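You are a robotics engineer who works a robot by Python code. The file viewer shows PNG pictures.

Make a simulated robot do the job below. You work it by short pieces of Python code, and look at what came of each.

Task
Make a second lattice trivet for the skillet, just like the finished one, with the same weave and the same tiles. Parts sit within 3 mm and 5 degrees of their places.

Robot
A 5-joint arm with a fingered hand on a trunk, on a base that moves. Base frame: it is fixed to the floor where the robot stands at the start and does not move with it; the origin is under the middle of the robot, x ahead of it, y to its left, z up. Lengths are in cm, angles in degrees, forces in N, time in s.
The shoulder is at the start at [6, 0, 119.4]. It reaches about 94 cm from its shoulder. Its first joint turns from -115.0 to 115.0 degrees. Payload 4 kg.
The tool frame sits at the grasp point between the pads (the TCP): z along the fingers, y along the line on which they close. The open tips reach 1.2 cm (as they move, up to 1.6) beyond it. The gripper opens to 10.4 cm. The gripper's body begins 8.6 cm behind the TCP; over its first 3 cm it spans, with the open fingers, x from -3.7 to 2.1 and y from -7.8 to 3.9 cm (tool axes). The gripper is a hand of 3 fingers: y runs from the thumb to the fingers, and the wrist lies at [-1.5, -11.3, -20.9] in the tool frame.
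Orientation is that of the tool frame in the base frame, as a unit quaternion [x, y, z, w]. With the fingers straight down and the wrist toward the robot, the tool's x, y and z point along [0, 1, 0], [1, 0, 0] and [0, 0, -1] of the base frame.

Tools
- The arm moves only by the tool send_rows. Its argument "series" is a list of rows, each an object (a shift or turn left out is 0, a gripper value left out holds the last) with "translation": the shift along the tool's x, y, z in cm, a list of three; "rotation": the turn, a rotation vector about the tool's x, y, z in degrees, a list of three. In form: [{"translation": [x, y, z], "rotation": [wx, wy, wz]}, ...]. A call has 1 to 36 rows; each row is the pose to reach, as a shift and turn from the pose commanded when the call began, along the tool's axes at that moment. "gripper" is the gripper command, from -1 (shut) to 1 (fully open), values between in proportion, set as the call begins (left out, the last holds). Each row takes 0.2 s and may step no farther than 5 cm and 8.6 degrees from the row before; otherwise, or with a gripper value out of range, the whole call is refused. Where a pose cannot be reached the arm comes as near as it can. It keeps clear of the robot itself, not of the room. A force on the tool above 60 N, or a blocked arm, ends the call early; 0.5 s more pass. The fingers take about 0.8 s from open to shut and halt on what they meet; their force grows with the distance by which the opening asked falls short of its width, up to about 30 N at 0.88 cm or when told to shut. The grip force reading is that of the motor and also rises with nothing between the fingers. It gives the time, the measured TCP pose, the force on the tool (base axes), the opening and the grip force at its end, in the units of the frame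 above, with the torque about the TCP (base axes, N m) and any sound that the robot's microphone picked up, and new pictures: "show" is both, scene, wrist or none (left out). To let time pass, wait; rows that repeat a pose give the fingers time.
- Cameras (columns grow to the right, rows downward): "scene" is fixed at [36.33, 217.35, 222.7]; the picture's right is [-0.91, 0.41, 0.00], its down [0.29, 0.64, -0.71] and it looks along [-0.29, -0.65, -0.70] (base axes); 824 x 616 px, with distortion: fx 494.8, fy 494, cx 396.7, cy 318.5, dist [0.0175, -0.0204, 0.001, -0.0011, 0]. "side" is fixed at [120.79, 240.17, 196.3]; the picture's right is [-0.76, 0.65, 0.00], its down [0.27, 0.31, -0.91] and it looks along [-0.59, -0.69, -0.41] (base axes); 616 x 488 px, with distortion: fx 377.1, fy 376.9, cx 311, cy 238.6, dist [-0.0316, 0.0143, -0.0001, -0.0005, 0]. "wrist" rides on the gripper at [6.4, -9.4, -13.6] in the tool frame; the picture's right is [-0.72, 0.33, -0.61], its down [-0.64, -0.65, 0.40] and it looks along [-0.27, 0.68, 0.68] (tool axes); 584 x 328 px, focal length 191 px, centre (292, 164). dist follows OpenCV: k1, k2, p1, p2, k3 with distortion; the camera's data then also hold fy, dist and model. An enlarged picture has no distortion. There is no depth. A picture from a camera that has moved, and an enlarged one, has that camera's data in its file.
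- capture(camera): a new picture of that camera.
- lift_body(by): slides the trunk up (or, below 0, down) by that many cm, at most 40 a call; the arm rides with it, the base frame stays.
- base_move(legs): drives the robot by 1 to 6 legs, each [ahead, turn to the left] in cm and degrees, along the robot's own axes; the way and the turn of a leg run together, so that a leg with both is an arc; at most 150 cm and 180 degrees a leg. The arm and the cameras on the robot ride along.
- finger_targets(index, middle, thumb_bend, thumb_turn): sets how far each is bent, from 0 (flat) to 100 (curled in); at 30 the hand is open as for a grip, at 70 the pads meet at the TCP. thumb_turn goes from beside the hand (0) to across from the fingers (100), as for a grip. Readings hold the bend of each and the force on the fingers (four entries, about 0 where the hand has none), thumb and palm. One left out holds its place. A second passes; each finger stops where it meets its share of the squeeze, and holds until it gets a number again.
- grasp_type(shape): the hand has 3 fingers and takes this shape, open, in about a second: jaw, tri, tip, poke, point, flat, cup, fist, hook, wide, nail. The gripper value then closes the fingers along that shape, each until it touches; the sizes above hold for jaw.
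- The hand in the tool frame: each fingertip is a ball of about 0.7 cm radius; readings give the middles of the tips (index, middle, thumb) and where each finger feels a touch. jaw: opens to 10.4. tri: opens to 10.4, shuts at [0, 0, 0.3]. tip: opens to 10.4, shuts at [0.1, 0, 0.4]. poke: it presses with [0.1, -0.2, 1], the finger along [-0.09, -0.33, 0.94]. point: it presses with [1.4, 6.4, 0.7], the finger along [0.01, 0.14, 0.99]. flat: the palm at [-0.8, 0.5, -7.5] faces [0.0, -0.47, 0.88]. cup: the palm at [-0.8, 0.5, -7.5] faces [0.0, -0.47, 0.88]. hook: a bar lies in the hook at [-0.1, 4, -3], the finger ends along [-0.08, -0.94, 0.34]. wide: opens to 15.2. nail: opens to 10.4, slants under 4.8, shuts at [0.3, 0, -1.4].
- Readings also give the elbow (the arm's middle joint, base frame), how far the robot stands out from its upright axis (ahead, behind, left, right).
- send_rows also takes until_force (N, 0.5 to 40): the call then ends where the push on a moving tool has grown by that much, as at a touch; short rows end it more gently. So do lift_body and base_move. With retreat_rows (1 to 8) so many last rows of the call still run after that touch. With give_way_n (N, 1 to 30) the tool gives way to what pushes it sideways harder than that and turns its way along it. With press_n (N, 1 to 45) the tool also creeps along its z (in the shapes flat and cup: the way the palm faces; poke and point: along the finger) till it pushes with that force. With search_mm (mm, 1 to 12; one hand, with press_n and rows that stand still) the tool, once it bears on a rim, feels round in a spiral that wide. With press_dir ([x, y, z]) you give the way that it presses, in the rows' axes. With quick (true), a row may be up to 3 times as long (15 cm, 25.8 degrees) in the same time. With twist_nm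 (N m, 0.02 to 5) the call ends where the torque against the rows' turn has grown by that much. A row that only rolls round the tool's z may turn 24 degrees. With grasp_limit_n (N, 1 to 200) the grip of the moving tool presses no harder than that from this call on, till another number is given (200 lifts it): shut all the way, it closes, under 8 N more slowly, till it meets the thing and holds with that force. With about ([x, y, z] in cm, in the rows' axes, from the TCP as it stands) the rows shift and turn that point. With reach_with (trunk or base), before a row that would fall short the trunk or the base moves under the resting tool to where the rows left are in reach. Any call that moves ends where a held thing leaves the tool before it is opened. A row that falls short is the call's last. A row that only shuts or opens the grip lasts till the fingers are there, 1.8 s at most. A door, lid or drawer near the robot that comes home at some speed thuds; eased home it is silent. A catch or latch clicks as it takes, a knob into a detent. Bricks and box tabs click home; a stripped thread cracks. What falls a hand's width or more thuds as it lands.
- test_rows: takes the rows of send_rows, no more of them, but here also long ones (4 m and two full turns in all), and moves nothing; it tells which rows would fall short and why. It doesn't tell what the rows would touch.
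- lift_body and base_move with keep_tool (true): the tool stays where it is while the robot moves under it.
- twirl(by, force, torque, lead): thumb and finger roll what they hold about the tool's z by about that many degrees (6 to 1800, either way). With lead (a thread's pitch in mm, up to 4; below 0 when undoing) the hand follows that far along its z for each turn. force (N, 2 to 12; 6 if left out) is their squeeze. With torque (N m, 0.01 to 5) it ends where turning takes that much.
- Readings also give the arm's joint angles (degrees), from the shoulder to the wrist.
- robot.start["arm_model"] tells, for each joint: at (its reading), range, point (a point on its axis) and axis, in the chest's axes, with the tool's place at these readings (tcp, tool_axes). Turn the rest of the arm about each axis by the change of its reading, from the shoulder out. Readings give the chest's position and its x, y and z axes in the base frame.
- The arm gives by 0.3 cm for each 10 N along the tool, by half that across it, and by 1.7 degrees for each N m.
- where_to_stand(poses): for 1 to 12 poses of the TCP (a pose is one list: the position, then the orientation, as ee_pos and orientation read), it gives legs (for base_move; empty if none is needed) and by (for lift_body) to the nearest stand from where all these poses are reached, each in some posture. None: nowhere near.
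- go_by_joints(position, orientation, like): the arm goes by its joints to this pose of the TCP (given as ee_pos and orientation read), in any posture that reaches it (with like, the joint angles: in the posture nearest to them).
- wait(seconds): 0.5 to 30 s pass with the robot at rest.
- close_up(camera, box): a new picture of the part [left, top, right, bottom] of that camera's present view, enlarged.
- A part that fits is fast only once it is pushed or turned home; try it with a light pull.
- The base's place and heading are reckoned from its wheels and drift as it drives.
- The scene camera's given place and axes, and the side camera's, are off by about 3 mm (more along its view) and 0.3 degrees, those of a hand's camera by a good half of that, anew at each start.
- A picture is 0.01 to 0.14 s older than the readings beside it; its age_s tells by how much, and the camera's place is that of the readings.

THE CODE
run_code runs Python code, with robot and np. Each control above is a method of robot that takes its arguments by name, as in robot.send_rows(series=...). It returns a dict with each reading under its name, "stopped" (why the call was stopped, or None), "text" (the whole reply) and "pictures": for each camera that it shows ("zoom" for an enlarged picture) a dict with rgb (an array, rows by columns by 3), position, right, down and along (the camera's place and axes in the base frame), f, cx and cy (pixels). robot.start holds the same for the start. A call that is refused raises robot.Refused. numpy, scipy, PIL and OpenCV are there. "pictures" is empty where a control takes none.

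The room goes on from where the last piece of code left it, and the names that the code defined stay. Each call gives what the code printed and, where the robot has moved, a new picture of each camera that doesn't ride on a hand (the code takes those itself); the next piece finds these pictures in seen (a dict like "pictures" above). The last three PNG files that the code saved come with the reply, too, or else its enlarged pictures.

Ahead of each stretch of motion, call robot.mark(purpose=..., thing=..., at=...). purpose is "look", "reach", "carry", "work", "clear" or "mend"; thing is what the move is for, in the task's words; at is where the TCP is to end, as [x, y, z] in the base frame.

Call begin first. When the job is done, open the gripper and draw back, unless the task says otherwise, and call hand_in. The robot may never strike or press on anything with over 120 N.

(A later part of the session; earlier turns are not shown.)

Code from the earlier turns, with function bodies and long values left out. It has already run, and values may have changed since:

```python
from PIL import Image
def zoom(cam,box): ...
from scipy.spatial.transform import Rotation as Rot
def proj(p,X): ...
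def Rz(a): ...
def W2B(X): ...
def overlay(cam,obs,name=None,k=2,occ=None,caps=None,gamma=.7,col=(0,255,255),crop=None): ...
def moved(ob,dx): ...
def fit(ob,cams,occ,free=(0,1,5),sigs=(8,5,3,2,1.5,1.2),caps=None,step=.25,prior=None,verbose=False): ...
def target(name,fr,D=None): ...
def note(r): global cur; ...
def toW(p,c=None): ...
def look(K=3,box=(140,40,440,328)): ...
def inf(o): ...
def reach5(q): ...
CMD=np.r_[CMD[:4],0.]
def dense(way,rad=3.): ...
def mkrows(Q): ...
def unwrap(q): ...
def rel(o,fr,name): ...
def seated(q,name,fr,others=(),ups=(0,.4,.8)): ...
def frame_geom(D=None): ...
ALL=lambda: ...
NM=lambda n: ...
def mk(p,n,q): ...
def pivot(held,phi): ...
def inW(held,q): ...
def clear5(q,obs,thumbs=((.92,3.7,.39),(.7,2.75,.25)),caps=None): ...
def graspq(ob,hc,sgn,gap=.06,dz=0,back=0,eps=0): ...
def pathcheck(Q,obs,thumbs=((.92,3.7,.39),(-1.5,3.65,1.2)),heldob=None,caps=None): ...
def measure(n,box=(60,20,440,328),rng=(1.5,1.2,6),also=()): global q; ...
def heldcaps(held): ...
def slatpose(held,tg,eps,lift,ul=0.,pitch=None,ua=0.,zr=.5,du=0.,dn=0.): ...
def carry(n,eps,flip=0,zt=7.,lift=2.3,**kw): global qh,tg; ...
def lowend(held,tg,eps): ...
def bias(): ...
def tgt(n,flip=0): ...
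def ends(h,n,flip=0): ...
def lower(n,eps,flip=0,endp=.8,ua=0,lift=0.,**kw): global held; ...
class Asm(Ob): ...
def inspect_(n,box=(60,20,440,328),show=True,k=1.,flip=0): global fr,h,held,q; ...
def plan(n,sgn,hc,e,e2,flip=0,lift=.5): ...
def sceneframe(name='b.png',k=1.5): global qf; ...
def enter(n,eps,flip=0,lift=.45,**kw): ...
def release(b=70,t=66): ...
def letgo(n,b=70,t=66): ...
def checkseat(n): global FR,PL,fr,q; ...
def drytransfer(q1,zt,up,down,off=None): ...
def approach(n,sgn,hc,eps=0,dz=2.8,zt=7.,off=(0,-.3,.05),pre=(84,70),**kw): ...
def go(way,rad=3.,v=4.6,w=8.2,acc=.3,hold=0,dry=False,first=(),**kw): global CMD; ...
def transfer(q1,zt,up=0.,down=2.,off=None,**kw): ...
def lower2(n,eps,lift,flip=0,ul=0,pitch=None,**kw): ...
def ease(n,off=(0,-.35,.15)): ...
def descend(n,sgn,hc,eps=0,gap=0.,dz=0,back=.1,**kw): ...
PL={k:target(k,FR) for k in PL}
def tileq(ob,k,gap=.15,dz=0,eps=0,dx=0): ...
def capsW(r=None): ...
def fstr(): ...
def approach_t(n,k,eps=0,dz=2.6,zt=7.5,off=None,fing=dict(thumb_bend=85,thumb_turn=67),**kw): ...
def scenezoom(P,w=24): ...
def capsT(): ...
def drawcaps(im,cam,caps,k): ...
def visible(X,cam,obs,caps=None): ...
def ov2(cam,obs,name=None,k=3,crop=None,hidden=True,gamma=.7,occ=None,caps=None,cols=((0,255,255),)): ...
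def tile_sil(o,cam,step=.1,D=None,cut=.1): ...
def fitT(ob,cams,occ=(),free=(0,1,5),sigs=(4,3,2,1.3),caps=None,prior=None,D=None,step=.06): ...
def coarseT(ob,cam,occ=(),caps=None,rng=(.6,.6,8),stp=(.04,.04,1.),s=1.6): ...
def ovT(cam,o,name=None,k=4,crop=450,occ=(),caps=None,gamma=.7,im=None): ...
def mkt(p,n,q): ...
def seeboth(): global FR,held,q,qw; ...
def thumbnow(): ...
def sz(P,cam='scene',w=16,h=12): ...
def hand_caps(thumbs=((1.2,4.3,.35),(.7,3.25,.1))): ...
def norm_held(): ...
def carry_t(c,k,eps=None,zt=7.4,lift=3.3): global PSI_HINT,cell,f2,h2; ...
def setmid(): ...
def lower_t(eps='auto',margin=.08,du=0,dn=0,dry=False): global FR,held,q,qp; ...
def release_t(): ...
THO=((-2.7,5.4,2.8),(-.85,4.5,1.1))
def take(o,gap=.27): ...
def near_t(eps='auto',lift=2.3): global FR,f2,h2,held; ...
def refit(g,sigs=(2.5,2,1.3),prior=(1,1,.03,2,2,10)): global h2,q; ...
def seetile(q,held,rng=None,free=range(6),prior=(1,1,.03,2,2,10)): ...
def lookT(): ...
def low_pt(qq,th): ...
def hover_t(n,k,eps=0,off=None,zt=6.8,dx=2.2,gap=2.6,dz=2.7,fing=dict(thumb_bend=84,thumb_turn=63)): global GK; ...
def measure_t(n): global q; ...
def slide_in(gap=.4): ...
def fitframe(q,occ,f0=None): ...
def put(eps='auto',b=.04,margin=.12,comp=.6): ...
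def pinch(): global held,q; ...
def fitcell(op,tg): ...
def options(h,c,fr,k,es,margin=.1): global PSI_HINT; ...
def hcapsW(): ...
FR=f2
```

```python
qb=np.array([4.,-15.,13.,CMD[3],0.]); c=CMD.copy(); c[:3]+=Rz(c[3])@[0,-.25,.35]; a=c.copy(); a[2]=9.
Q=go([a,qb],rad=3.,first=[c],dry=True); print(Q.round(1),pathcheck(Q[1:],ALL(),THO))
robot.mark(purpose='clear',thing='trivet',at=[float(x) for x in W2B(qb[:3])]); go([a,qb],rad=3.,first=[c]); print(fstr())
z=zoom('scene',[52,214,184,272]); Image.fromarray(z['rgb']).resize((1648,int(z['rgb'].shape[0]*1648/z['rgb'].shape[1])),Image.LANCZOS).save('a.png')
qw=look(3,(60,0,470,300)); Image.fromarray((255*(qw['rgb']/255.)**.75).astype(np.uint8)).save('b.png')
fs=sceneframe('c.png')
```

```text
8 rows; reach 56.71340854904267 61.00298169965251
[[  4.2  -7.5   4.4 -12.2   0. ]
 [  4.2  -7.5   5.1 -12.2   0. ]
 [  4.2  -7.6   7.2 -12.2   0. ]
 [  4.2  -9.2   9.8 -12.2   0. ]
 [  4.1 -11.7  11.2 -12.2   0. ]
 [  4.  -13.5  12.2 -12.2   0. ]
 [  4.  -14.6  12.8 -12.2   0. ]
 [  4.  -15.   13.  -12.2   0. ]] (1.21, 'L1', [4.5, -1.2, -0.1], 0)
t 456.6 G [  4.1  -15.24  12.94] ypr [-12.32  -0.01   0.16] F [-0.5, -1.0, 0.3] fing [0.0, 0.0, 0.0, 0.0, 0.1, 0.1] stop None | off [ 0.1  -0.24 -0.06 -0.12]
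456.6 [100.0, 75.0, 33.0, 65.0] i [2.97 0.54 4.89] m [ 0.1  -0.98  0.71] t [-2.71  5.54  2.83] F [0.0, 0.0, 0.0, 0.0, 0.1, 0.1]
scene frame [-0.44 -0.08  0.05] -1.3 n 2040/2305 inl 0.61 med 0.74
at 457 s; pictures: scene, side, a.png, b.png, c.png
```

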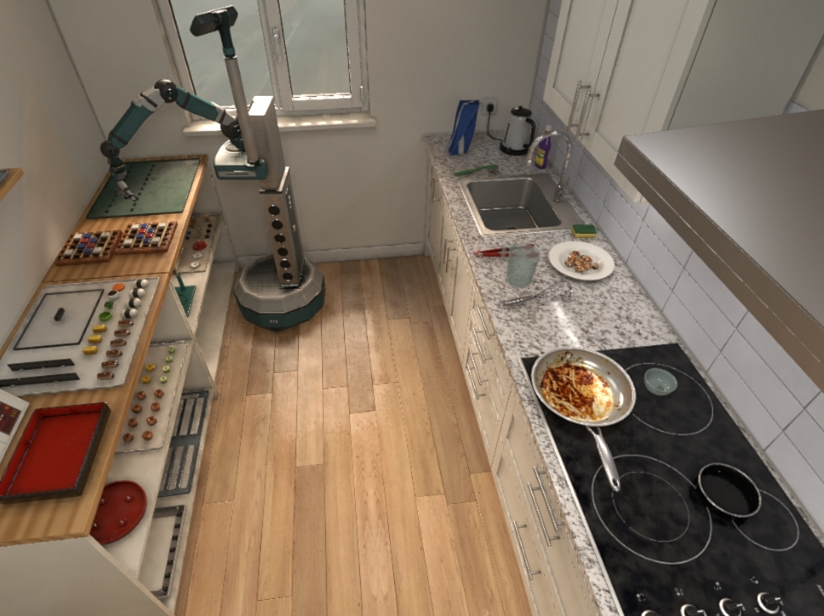

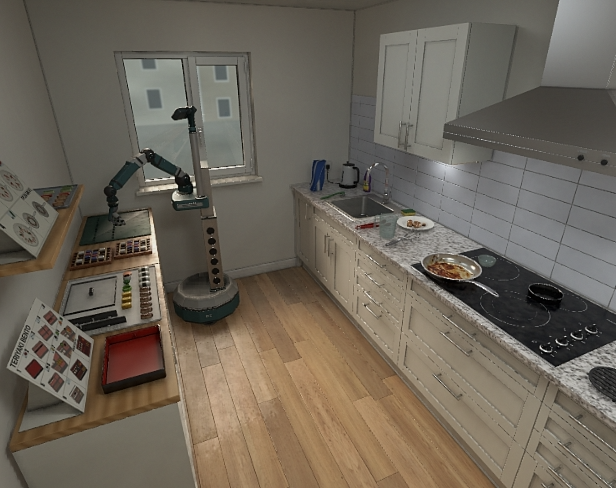

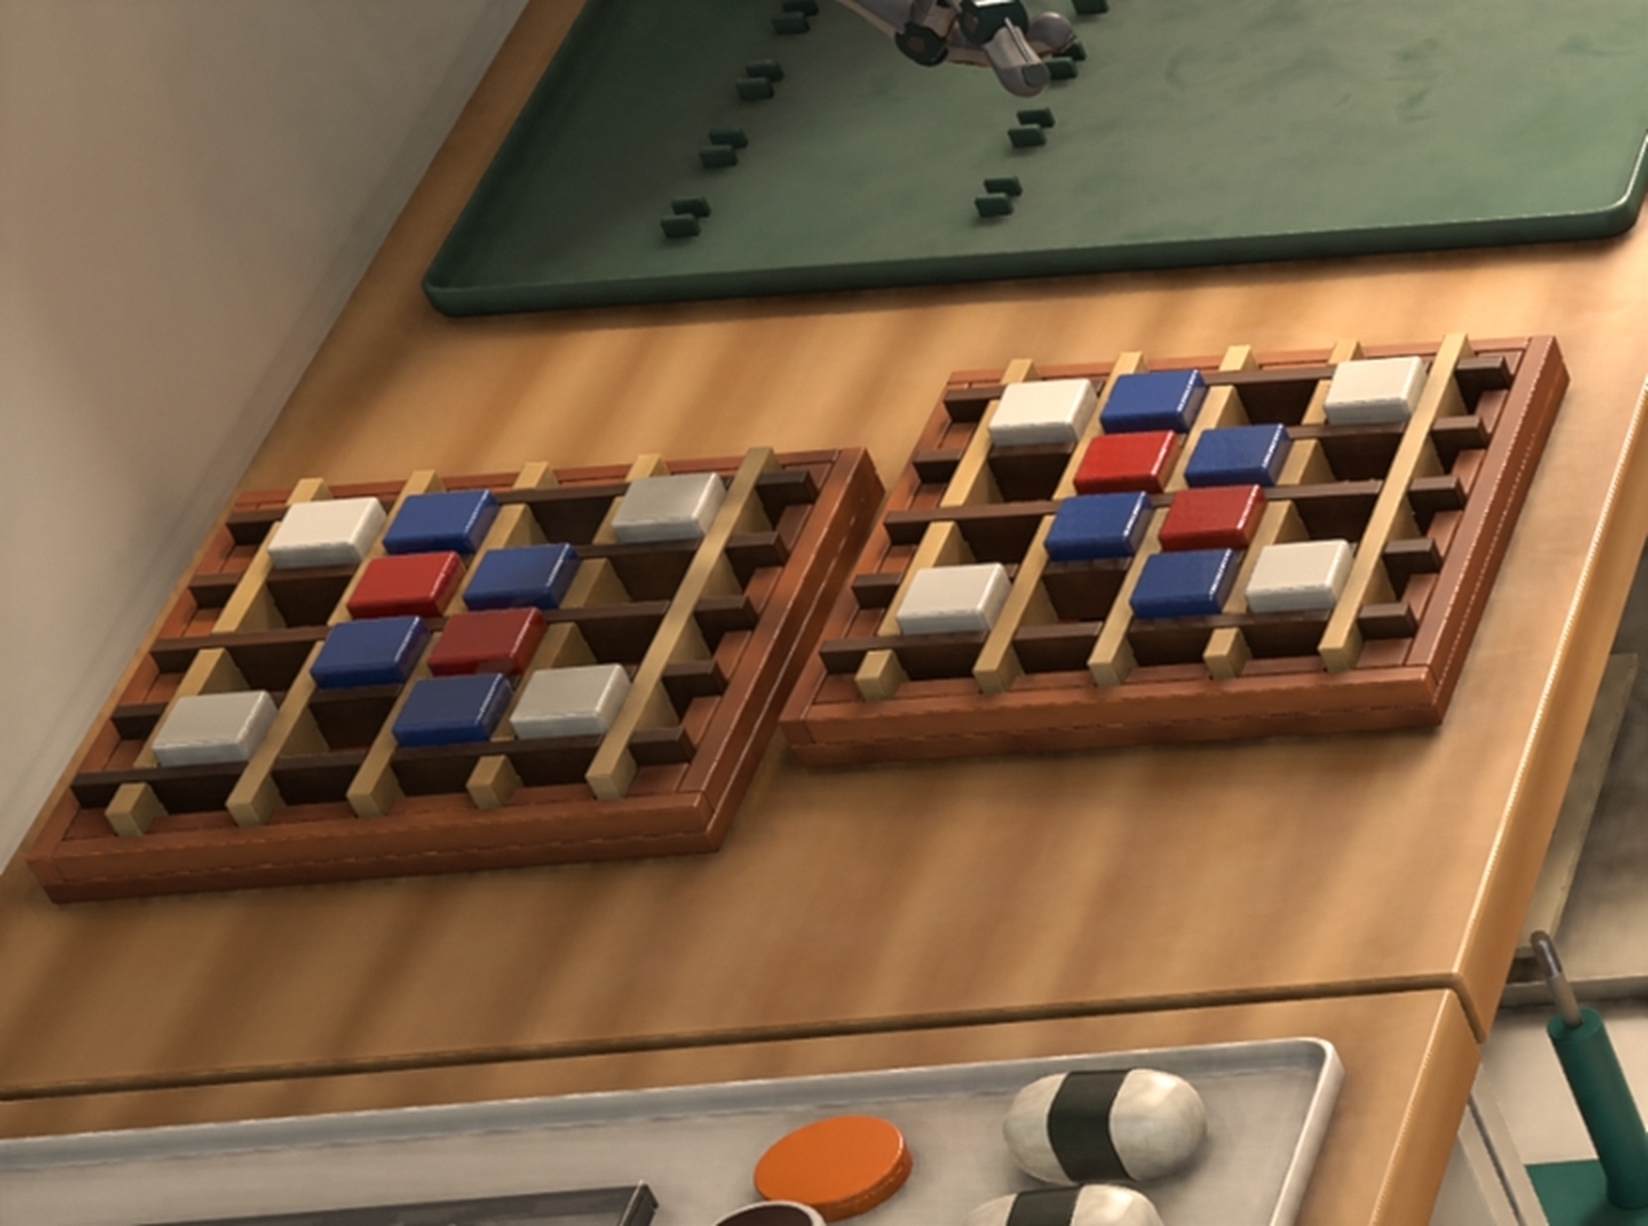

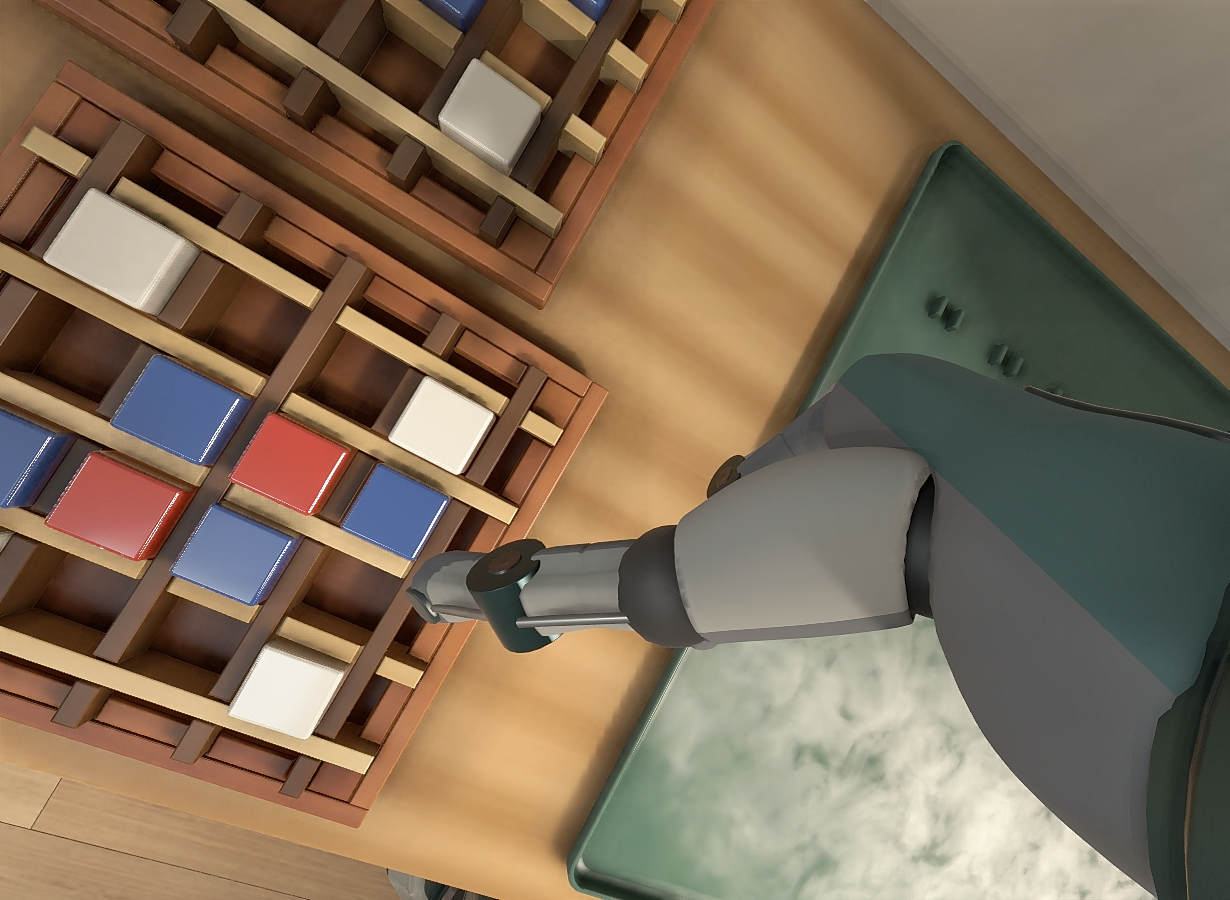

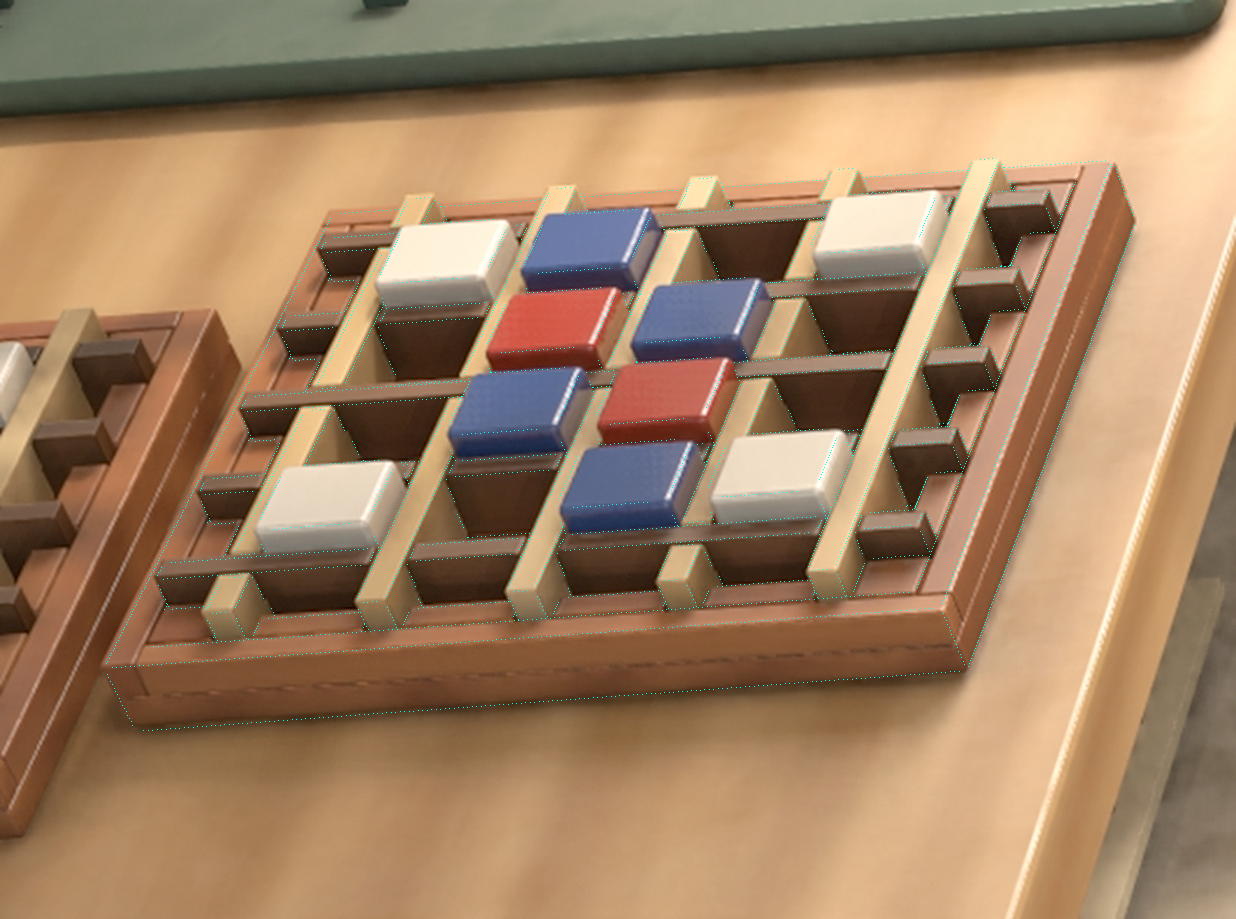

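```python
qw=look(3,(0,0,330,328)); fw=fitframe(qw,[]); print('wrist',fw,inf(fw))
P={k:target(k,fw) for k in PL}; occ=[fw]+list(P.values())
fo=fit(fw,[qw],occ,free=(0,1,5),caps=capsW(),sigs=(3,2,1.3),step=.15); print('frame alone',fo,inf(fo))
P={k:target(k,fo) for k in PL}; occ=[fo]+list(P.values())
qs=toW(zoom('scene',[108,214,184,264])); best=None
for dx,dy in ((0,0),(.25,0),(-.25,0),(0,.25),(0,-.25)):
    a=fit(moved(fo,[dx,dy,0,0,0,0]),[qs],occ,free=(0,1,5),sigs=(6,3,2,1.3),step=.2); sc=a.info['n']*a.info['inl']
    if best is None or sc>best[0]: best=(sc,a)
a=best[1]; print('scene frame alone',a,inf(a)); dR=fo.R@a.R.T
qs['position']=fo.t+dR@(np.array(qs['position'])-a.t)
for kk in ('right','down','along'): qs[kk]=dR@np.array(qs[kk])
for k,t in P.items():
    if t.kind=='tile':
        class _B:
            pass
        t0=t.copy(); oc=[x for x in occ if x.name!=t.name]
        o=fitT(t0,[qw,qs],oc,free=(0,1,2,5),caps=capsW(),sigs=(5,3,2,1.3),prior=[1,1,1,5,5,5]); o=fitT(o,[qw,qs],oc,free=range(6),caps=capsW(),sigs=(2,1.3),prior=[1,1,1,3,3,5])
    else:
        o=fit(t,[qw,qs],occ,free=(0,1,2,4,5),caps=capsW(),sigs=(4,3,2,1.3),step=.15,prior=[1,1,1,3,3,5])
    print(k,'off mm',(10*(o.t-t.t)@fo.R).round(1),'angle %.1f'%np.degrees(Rot.from_matrix(t.R.T@o.R).magnitude()),inf(o))
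overlay(qw,[Asm(fo,list(PL))],'a.png',k=1.3,caps=capsW())
```

```text
wrist frame t=[-0.41  0.13  0.18] ypr=[-1.17  0.31 -0.02] n 5400/5521 inl 0.73 med 0.59
frame alone frame t=[-0.41  0.12  0.18] ypr=[-1.18  0.31 -0.02] n 1724/1794 inl 0.69 med 0.51
scene frame alone frame t=[-0.5   0.12  0.18] ypr=[-1.47  0.31 -0.02] n 980/1108 inl 0.70 med 0.60
D4 off mm [ 0.1 -0.3  0.3] angle 0.3 n 444/456 inl 0.81 med 0.40
L4 off mm [-0.1  0.5 -0.2] angle 0.2 n 443/452 inl 0.82 med 0.37
D2 off mm [0.3 0.5 0.3] angle 0.3 n 532/543 inl 0.94 med 0.31
L1 off mm [ 0.3 -0.2  0.7] angle 0.1 n 654/664 inl 0.74 med 0.57
D5 off mm [-0.  -0.2  0.4] angle 0.3 n 496/506 inl 0.87 med 0.26
L3 off mm [-0.   0.2  0.1] angle 0.1 n 404/408 inl 0.89 med 0.44
D1 off mm [0.5 0.2 0.4] angle 0.4 n 505/506 inl 0.90 med 0.31
L2 off mm [-0.2 -0.4  0.2] angle 0.2 n 581/581 inl 0.82 med 0.52
D3 off mm [ 0.  -0.1  0.4] angle 0.4 n 518/525 inl 0.86 med 0.33
L5 off mm [-0.3 -0.4 -0.5] angle 0.2 n 532/536 inl 0.74 med 0.28
(2, 2) off mm [-0.3 -0.   0.4] angle 0.3 n 211/220 inl 0.88 med 0.11
(3, 2) off mm [-0.5 -0.4  0.6] angle 2.0 n 223/223 inl 0.87 med 0.29
(2, 3) off mm [-0.2 -0.1  0.1] angle 1.0 n 211/211 inl 0.93 med 0.16
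(3, 3) off mm [-0.4 -0.7  0.1] angle 1.3 n 207/208 inl 0.94 med 0.20
(4, 3) off mm [-0.8 -0.2  0. ] angle 0.8 n 209/212 inl 0.93 med 0.27
(4, 4) off mm [-1.4 -1.2 -0. ] angle 4.2 n 191/207 inl 0.83 med 0.38
(1, 4) off mm [-0.3  0.3  0. ] angle 1.3 n 259/261 inl 0.87 med 0.30
(4, 1) off mm [-0.1  0.   0.5] angle 0.9 n 238/258 inl 0.95 med 0.16
(1, 2) off mm [ 0.5 -0.7  0.5] angle 1.3 n 204/204 inl 0.96 med 0.11
(1, 1) off mm [0.8 0.1 0.4] angle 1.9 n 315/321 inl 0.82 med 0.21
at 457 s; pictures: a.png
```

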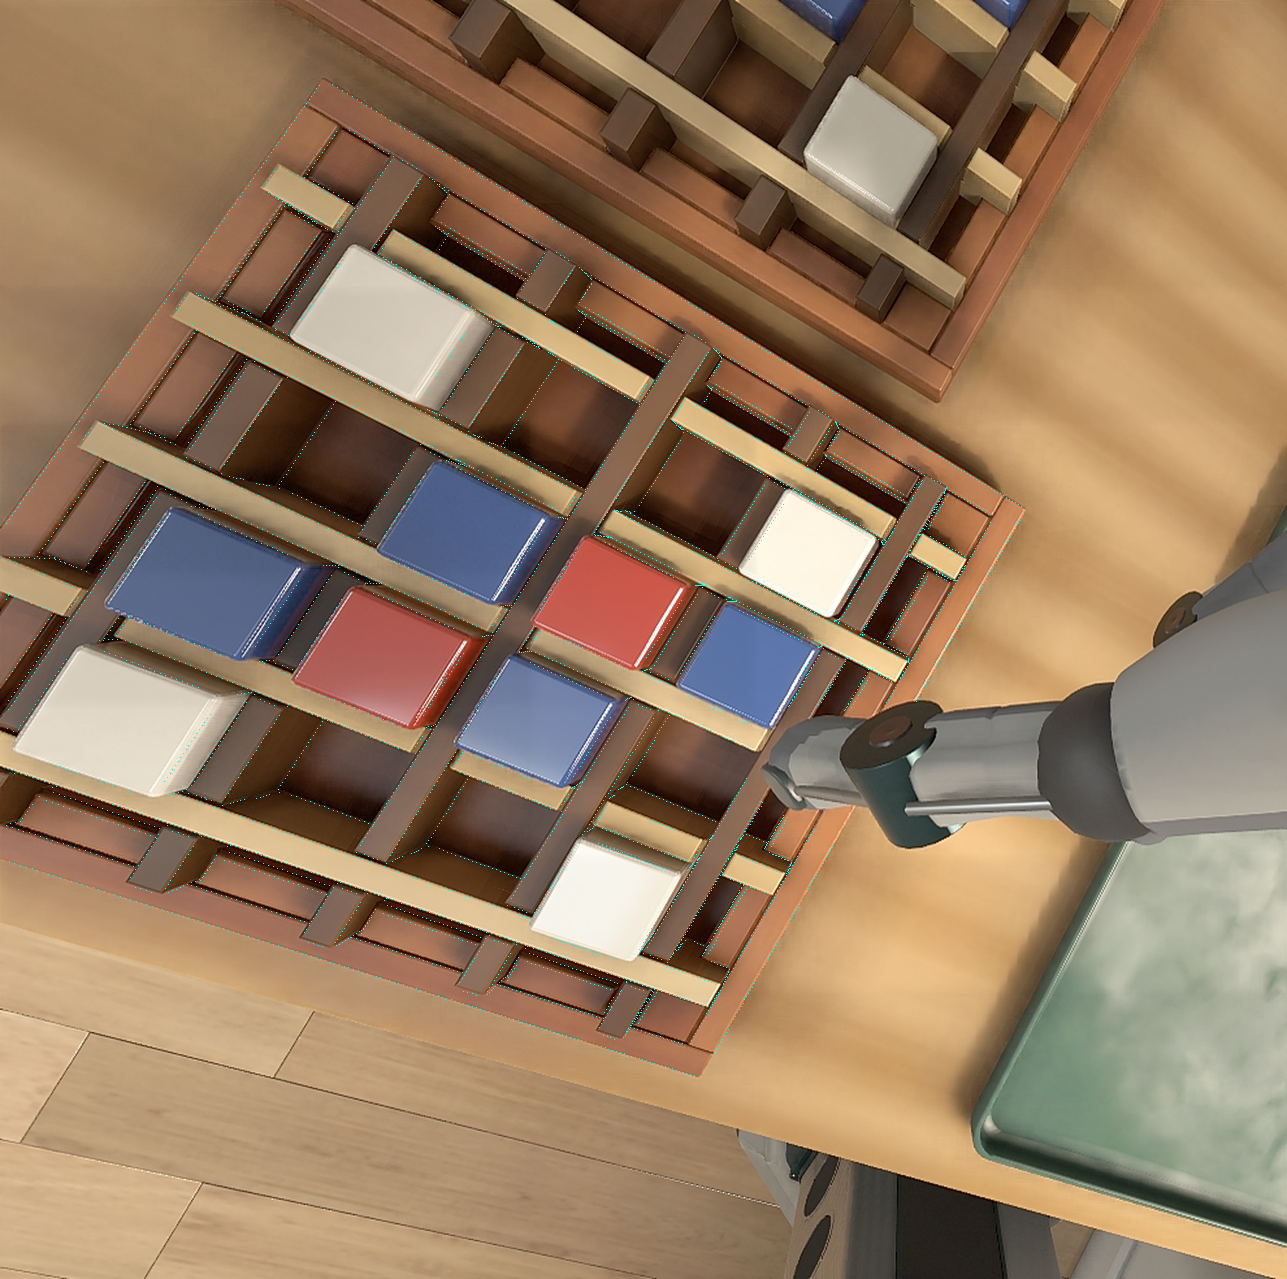

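```python
t=P[(4,4)]; oc=[x for x in occ if x.name!=t.name]
c=proj(qw,t.t+[0,0,2.8])[0]/3; print(c)
qz=look(6,(0,int(c[1])-32,97,int(c[1])+23)) if False else qw
for cams,nm in (([qw,qs],'both'),([qw],'wrist'),([qs],'scene')):
    o=fitT(t,cams,oc,free=(0,1,5),caps=capsW(),sigs=(5,3,2,1.3)); print(nm,'flat',(10*(o.t-t.t)@fo.R).round(1),Rot.from_matrix(t.R.T@o.R).as_euler('ZYX',degrees=True).round(1),inf(o),o.info['edges'])
    o6=fitT(o,cams,oc,free=range(6),caps=capsW(),sigs=(2,1.3),prior=[1,1,1,3,3,5]); print(nm,'free',(10*(o6.t-t.t)@fo.R).round(1),Rot.from_matrix(t.R.T@o6.R).as_euler('ZYX',degrees=True).round(1),inf(o6),o6.info['sd'].round(2))
o=fitT(t,[qw,qs],oc,free=(0,1,5),caps=capsW(),sigs=(5,3,2,1.3))
ovT(qw,o,'a.png',k=4,crop=420,occ=oc); ovT(qs,o,'b.png',k=6,crop=420,occ=oc)
```

```text
[ 29.67 185.05]
both flat [-0.7 -0.1 -0. ] [-1.1  0.   0. ] n 206/208 inl 0.61 med 0.84 {1: (42, -0.92), 3: (42, 0.28), 5: (42, -1.05), 7: (42, 1.14), 8: (16, -0.61), 11: (22, -0.68)}
both free [-1.4 -1.2 -0. ] [-0.7  0.9 -4. ] n 191/207 inl 0.83 med 0.39 [0.01 0.01 0.01 0.71 0.54 0.43]
wrist flat [-0.4  0.2  0. ] [0.9 0.  0. ] n 102/102 inl 0.99 med 0.07 {8: (8, 0.38), 11: (10, 0.13), 3: (42, 0.02), 5: (42, -0.03)}
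wrist free [ 0.3 -0.1  0.9] [ 0.4 -0.6  1. ] n 102/102 inl 0.98 med 0.05 [0.09 0.13 0.18 1.7  1.51 0.96]
scene flat [-1.2 -0.8  0. ] [1.2 0.  0. ] n 106/106 inl 0.92 med 0.12 {8: (10, 0.65), 1: (42, 0.0), 11: (12, 1.02), 7: (42, 0.06)}
scene free [-1.5 -1.6 -0.3] [-1.1  1.6 -2.9] n 104/105 inl 0.96 med 0.09 [0.31 0.7  0.46 1.08 0.76 0.8 ]
at 457 s; pictures: a.png, b.png
```

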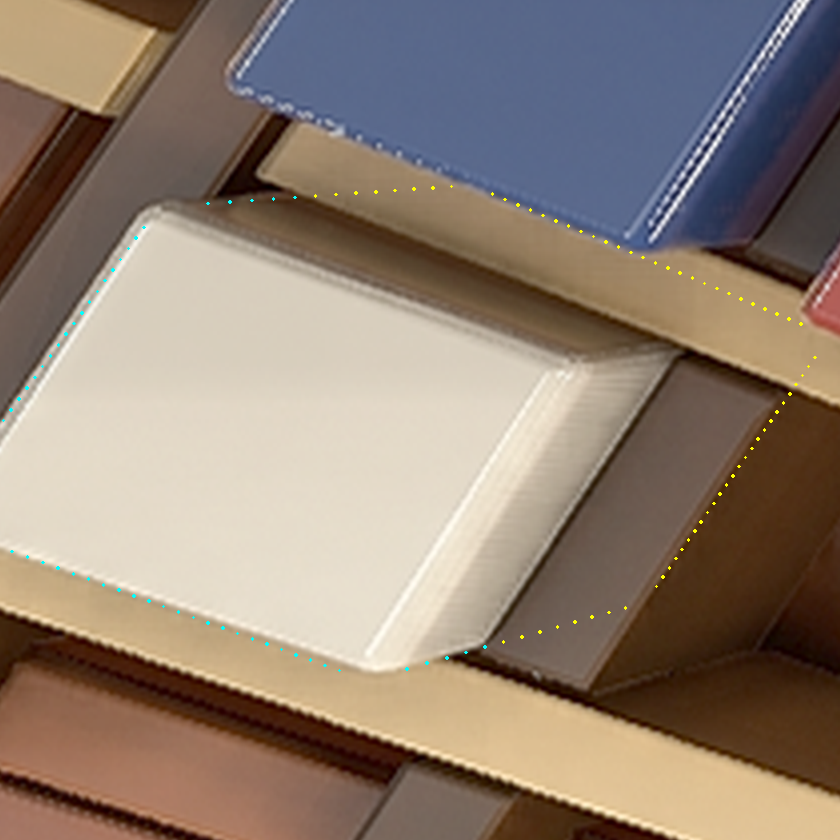

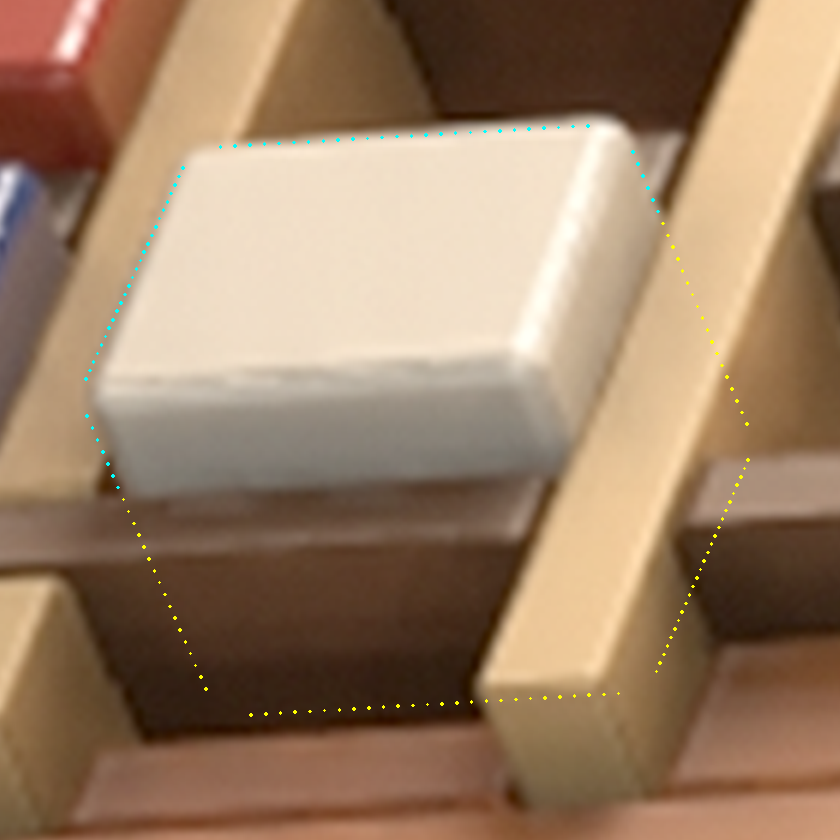

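```python
qb=np.array([-6.,-24.,22.,CMD[3],0.]); print(np.round(reach5(qb),1))
robot.mark(purpose='clear',thing='trivet',at=[float(x) for x in W2B(qb[:3])]); go([qb],v=3.,gripper=1); print(fstr(),cur.get('opening'))
z=zoom('scene',[52,160,212,280]); Image.fromarray(z['rgb']).resize((1400,int(z['rgb'].shape[0]*1400/z['rgb'].shape[1])),Image.LANCZOS).save('a.png')
```

```text
[45.6 39.9 27.7]
t 458.9 G [ -6.04 -24.22  22.03] ypr [-12.39  -0.19   0.17] F [0.6, -0.2, 1.3] fing [0.0, 0.0, 0.0, 0.0, 0.1, 0.0] stop None | off [-0.04 -0.22  0.03 -0.19]
458.9 [30.0, 30.0, 34.0, 97.0] i [ 4.51  0.63 -3.82] m [ 4.47 -1.09 -3.87] t [-4.79  0.    3.43] F [0.0, 0.0, 0.0, 0.0, 0.1, 0.0] None
at 459 s; pictures: scene, side, a.png
```

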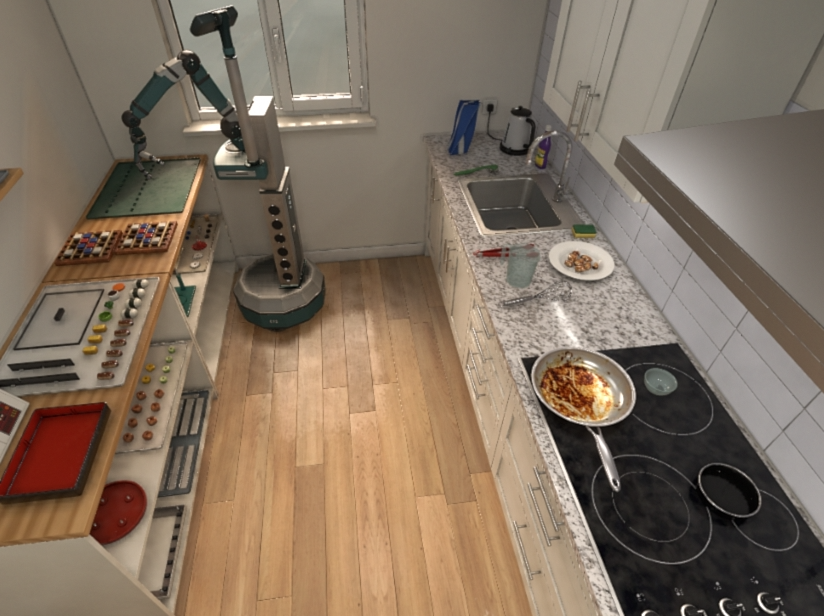

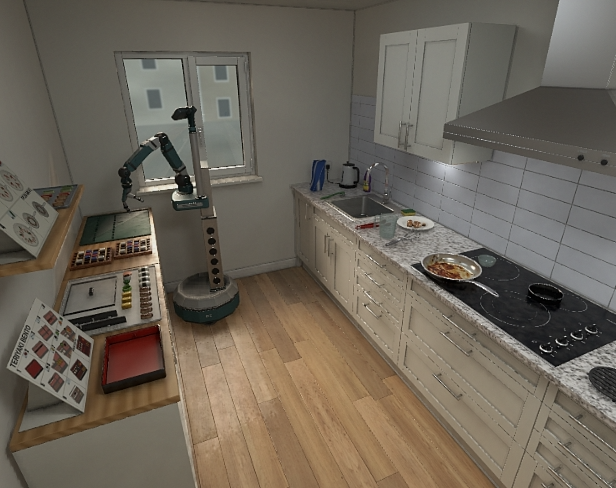

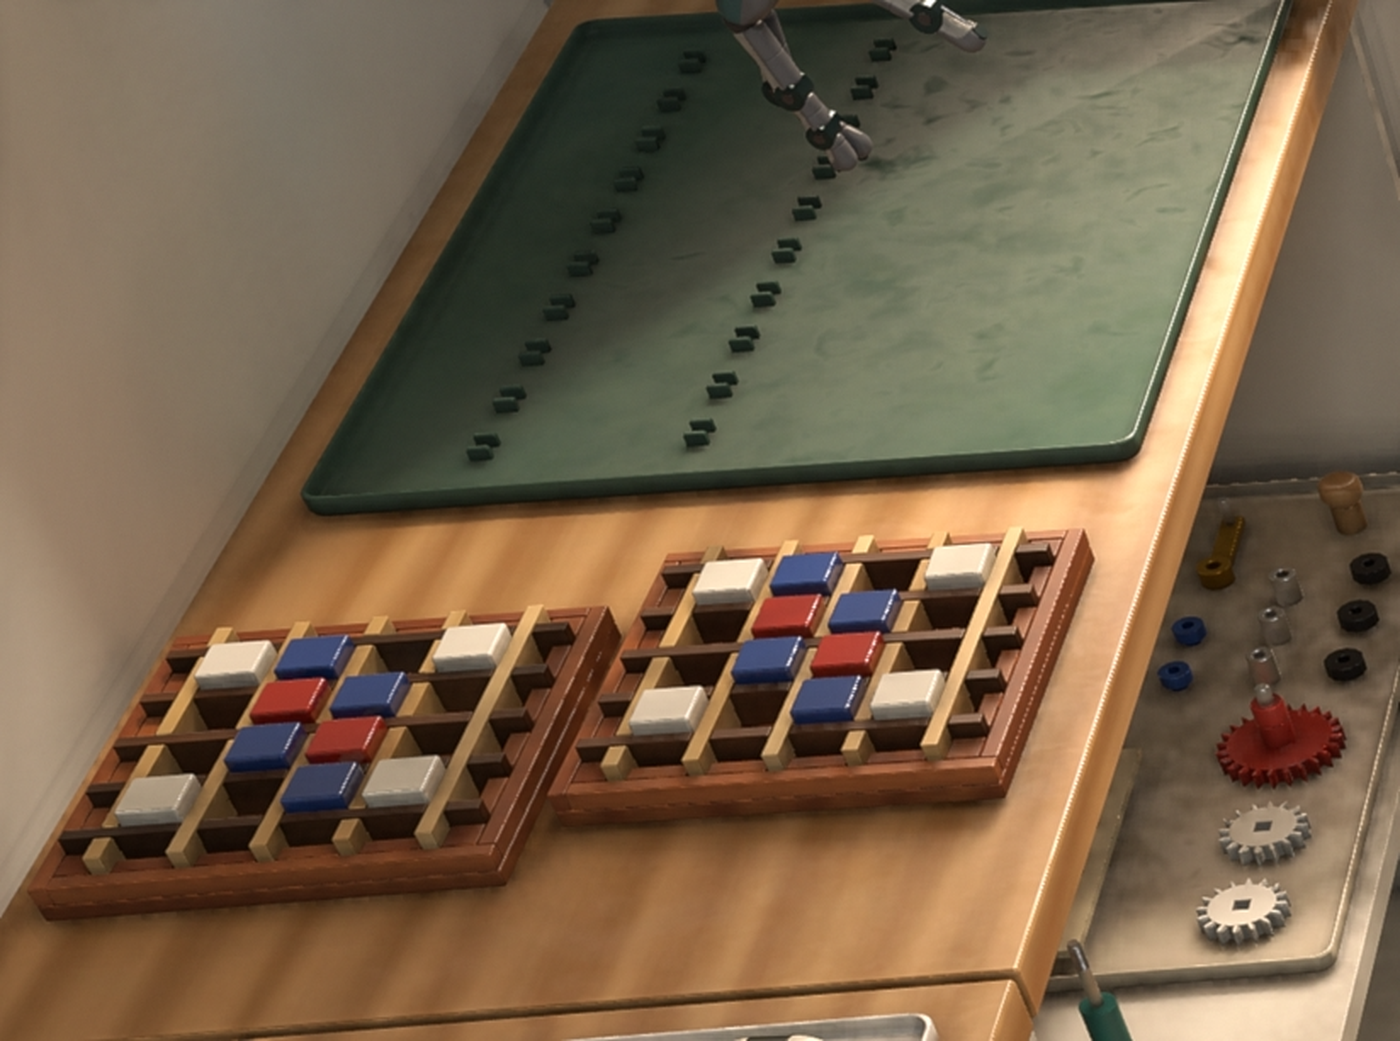

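Request:
hand_in()

```text
Handed in.
```

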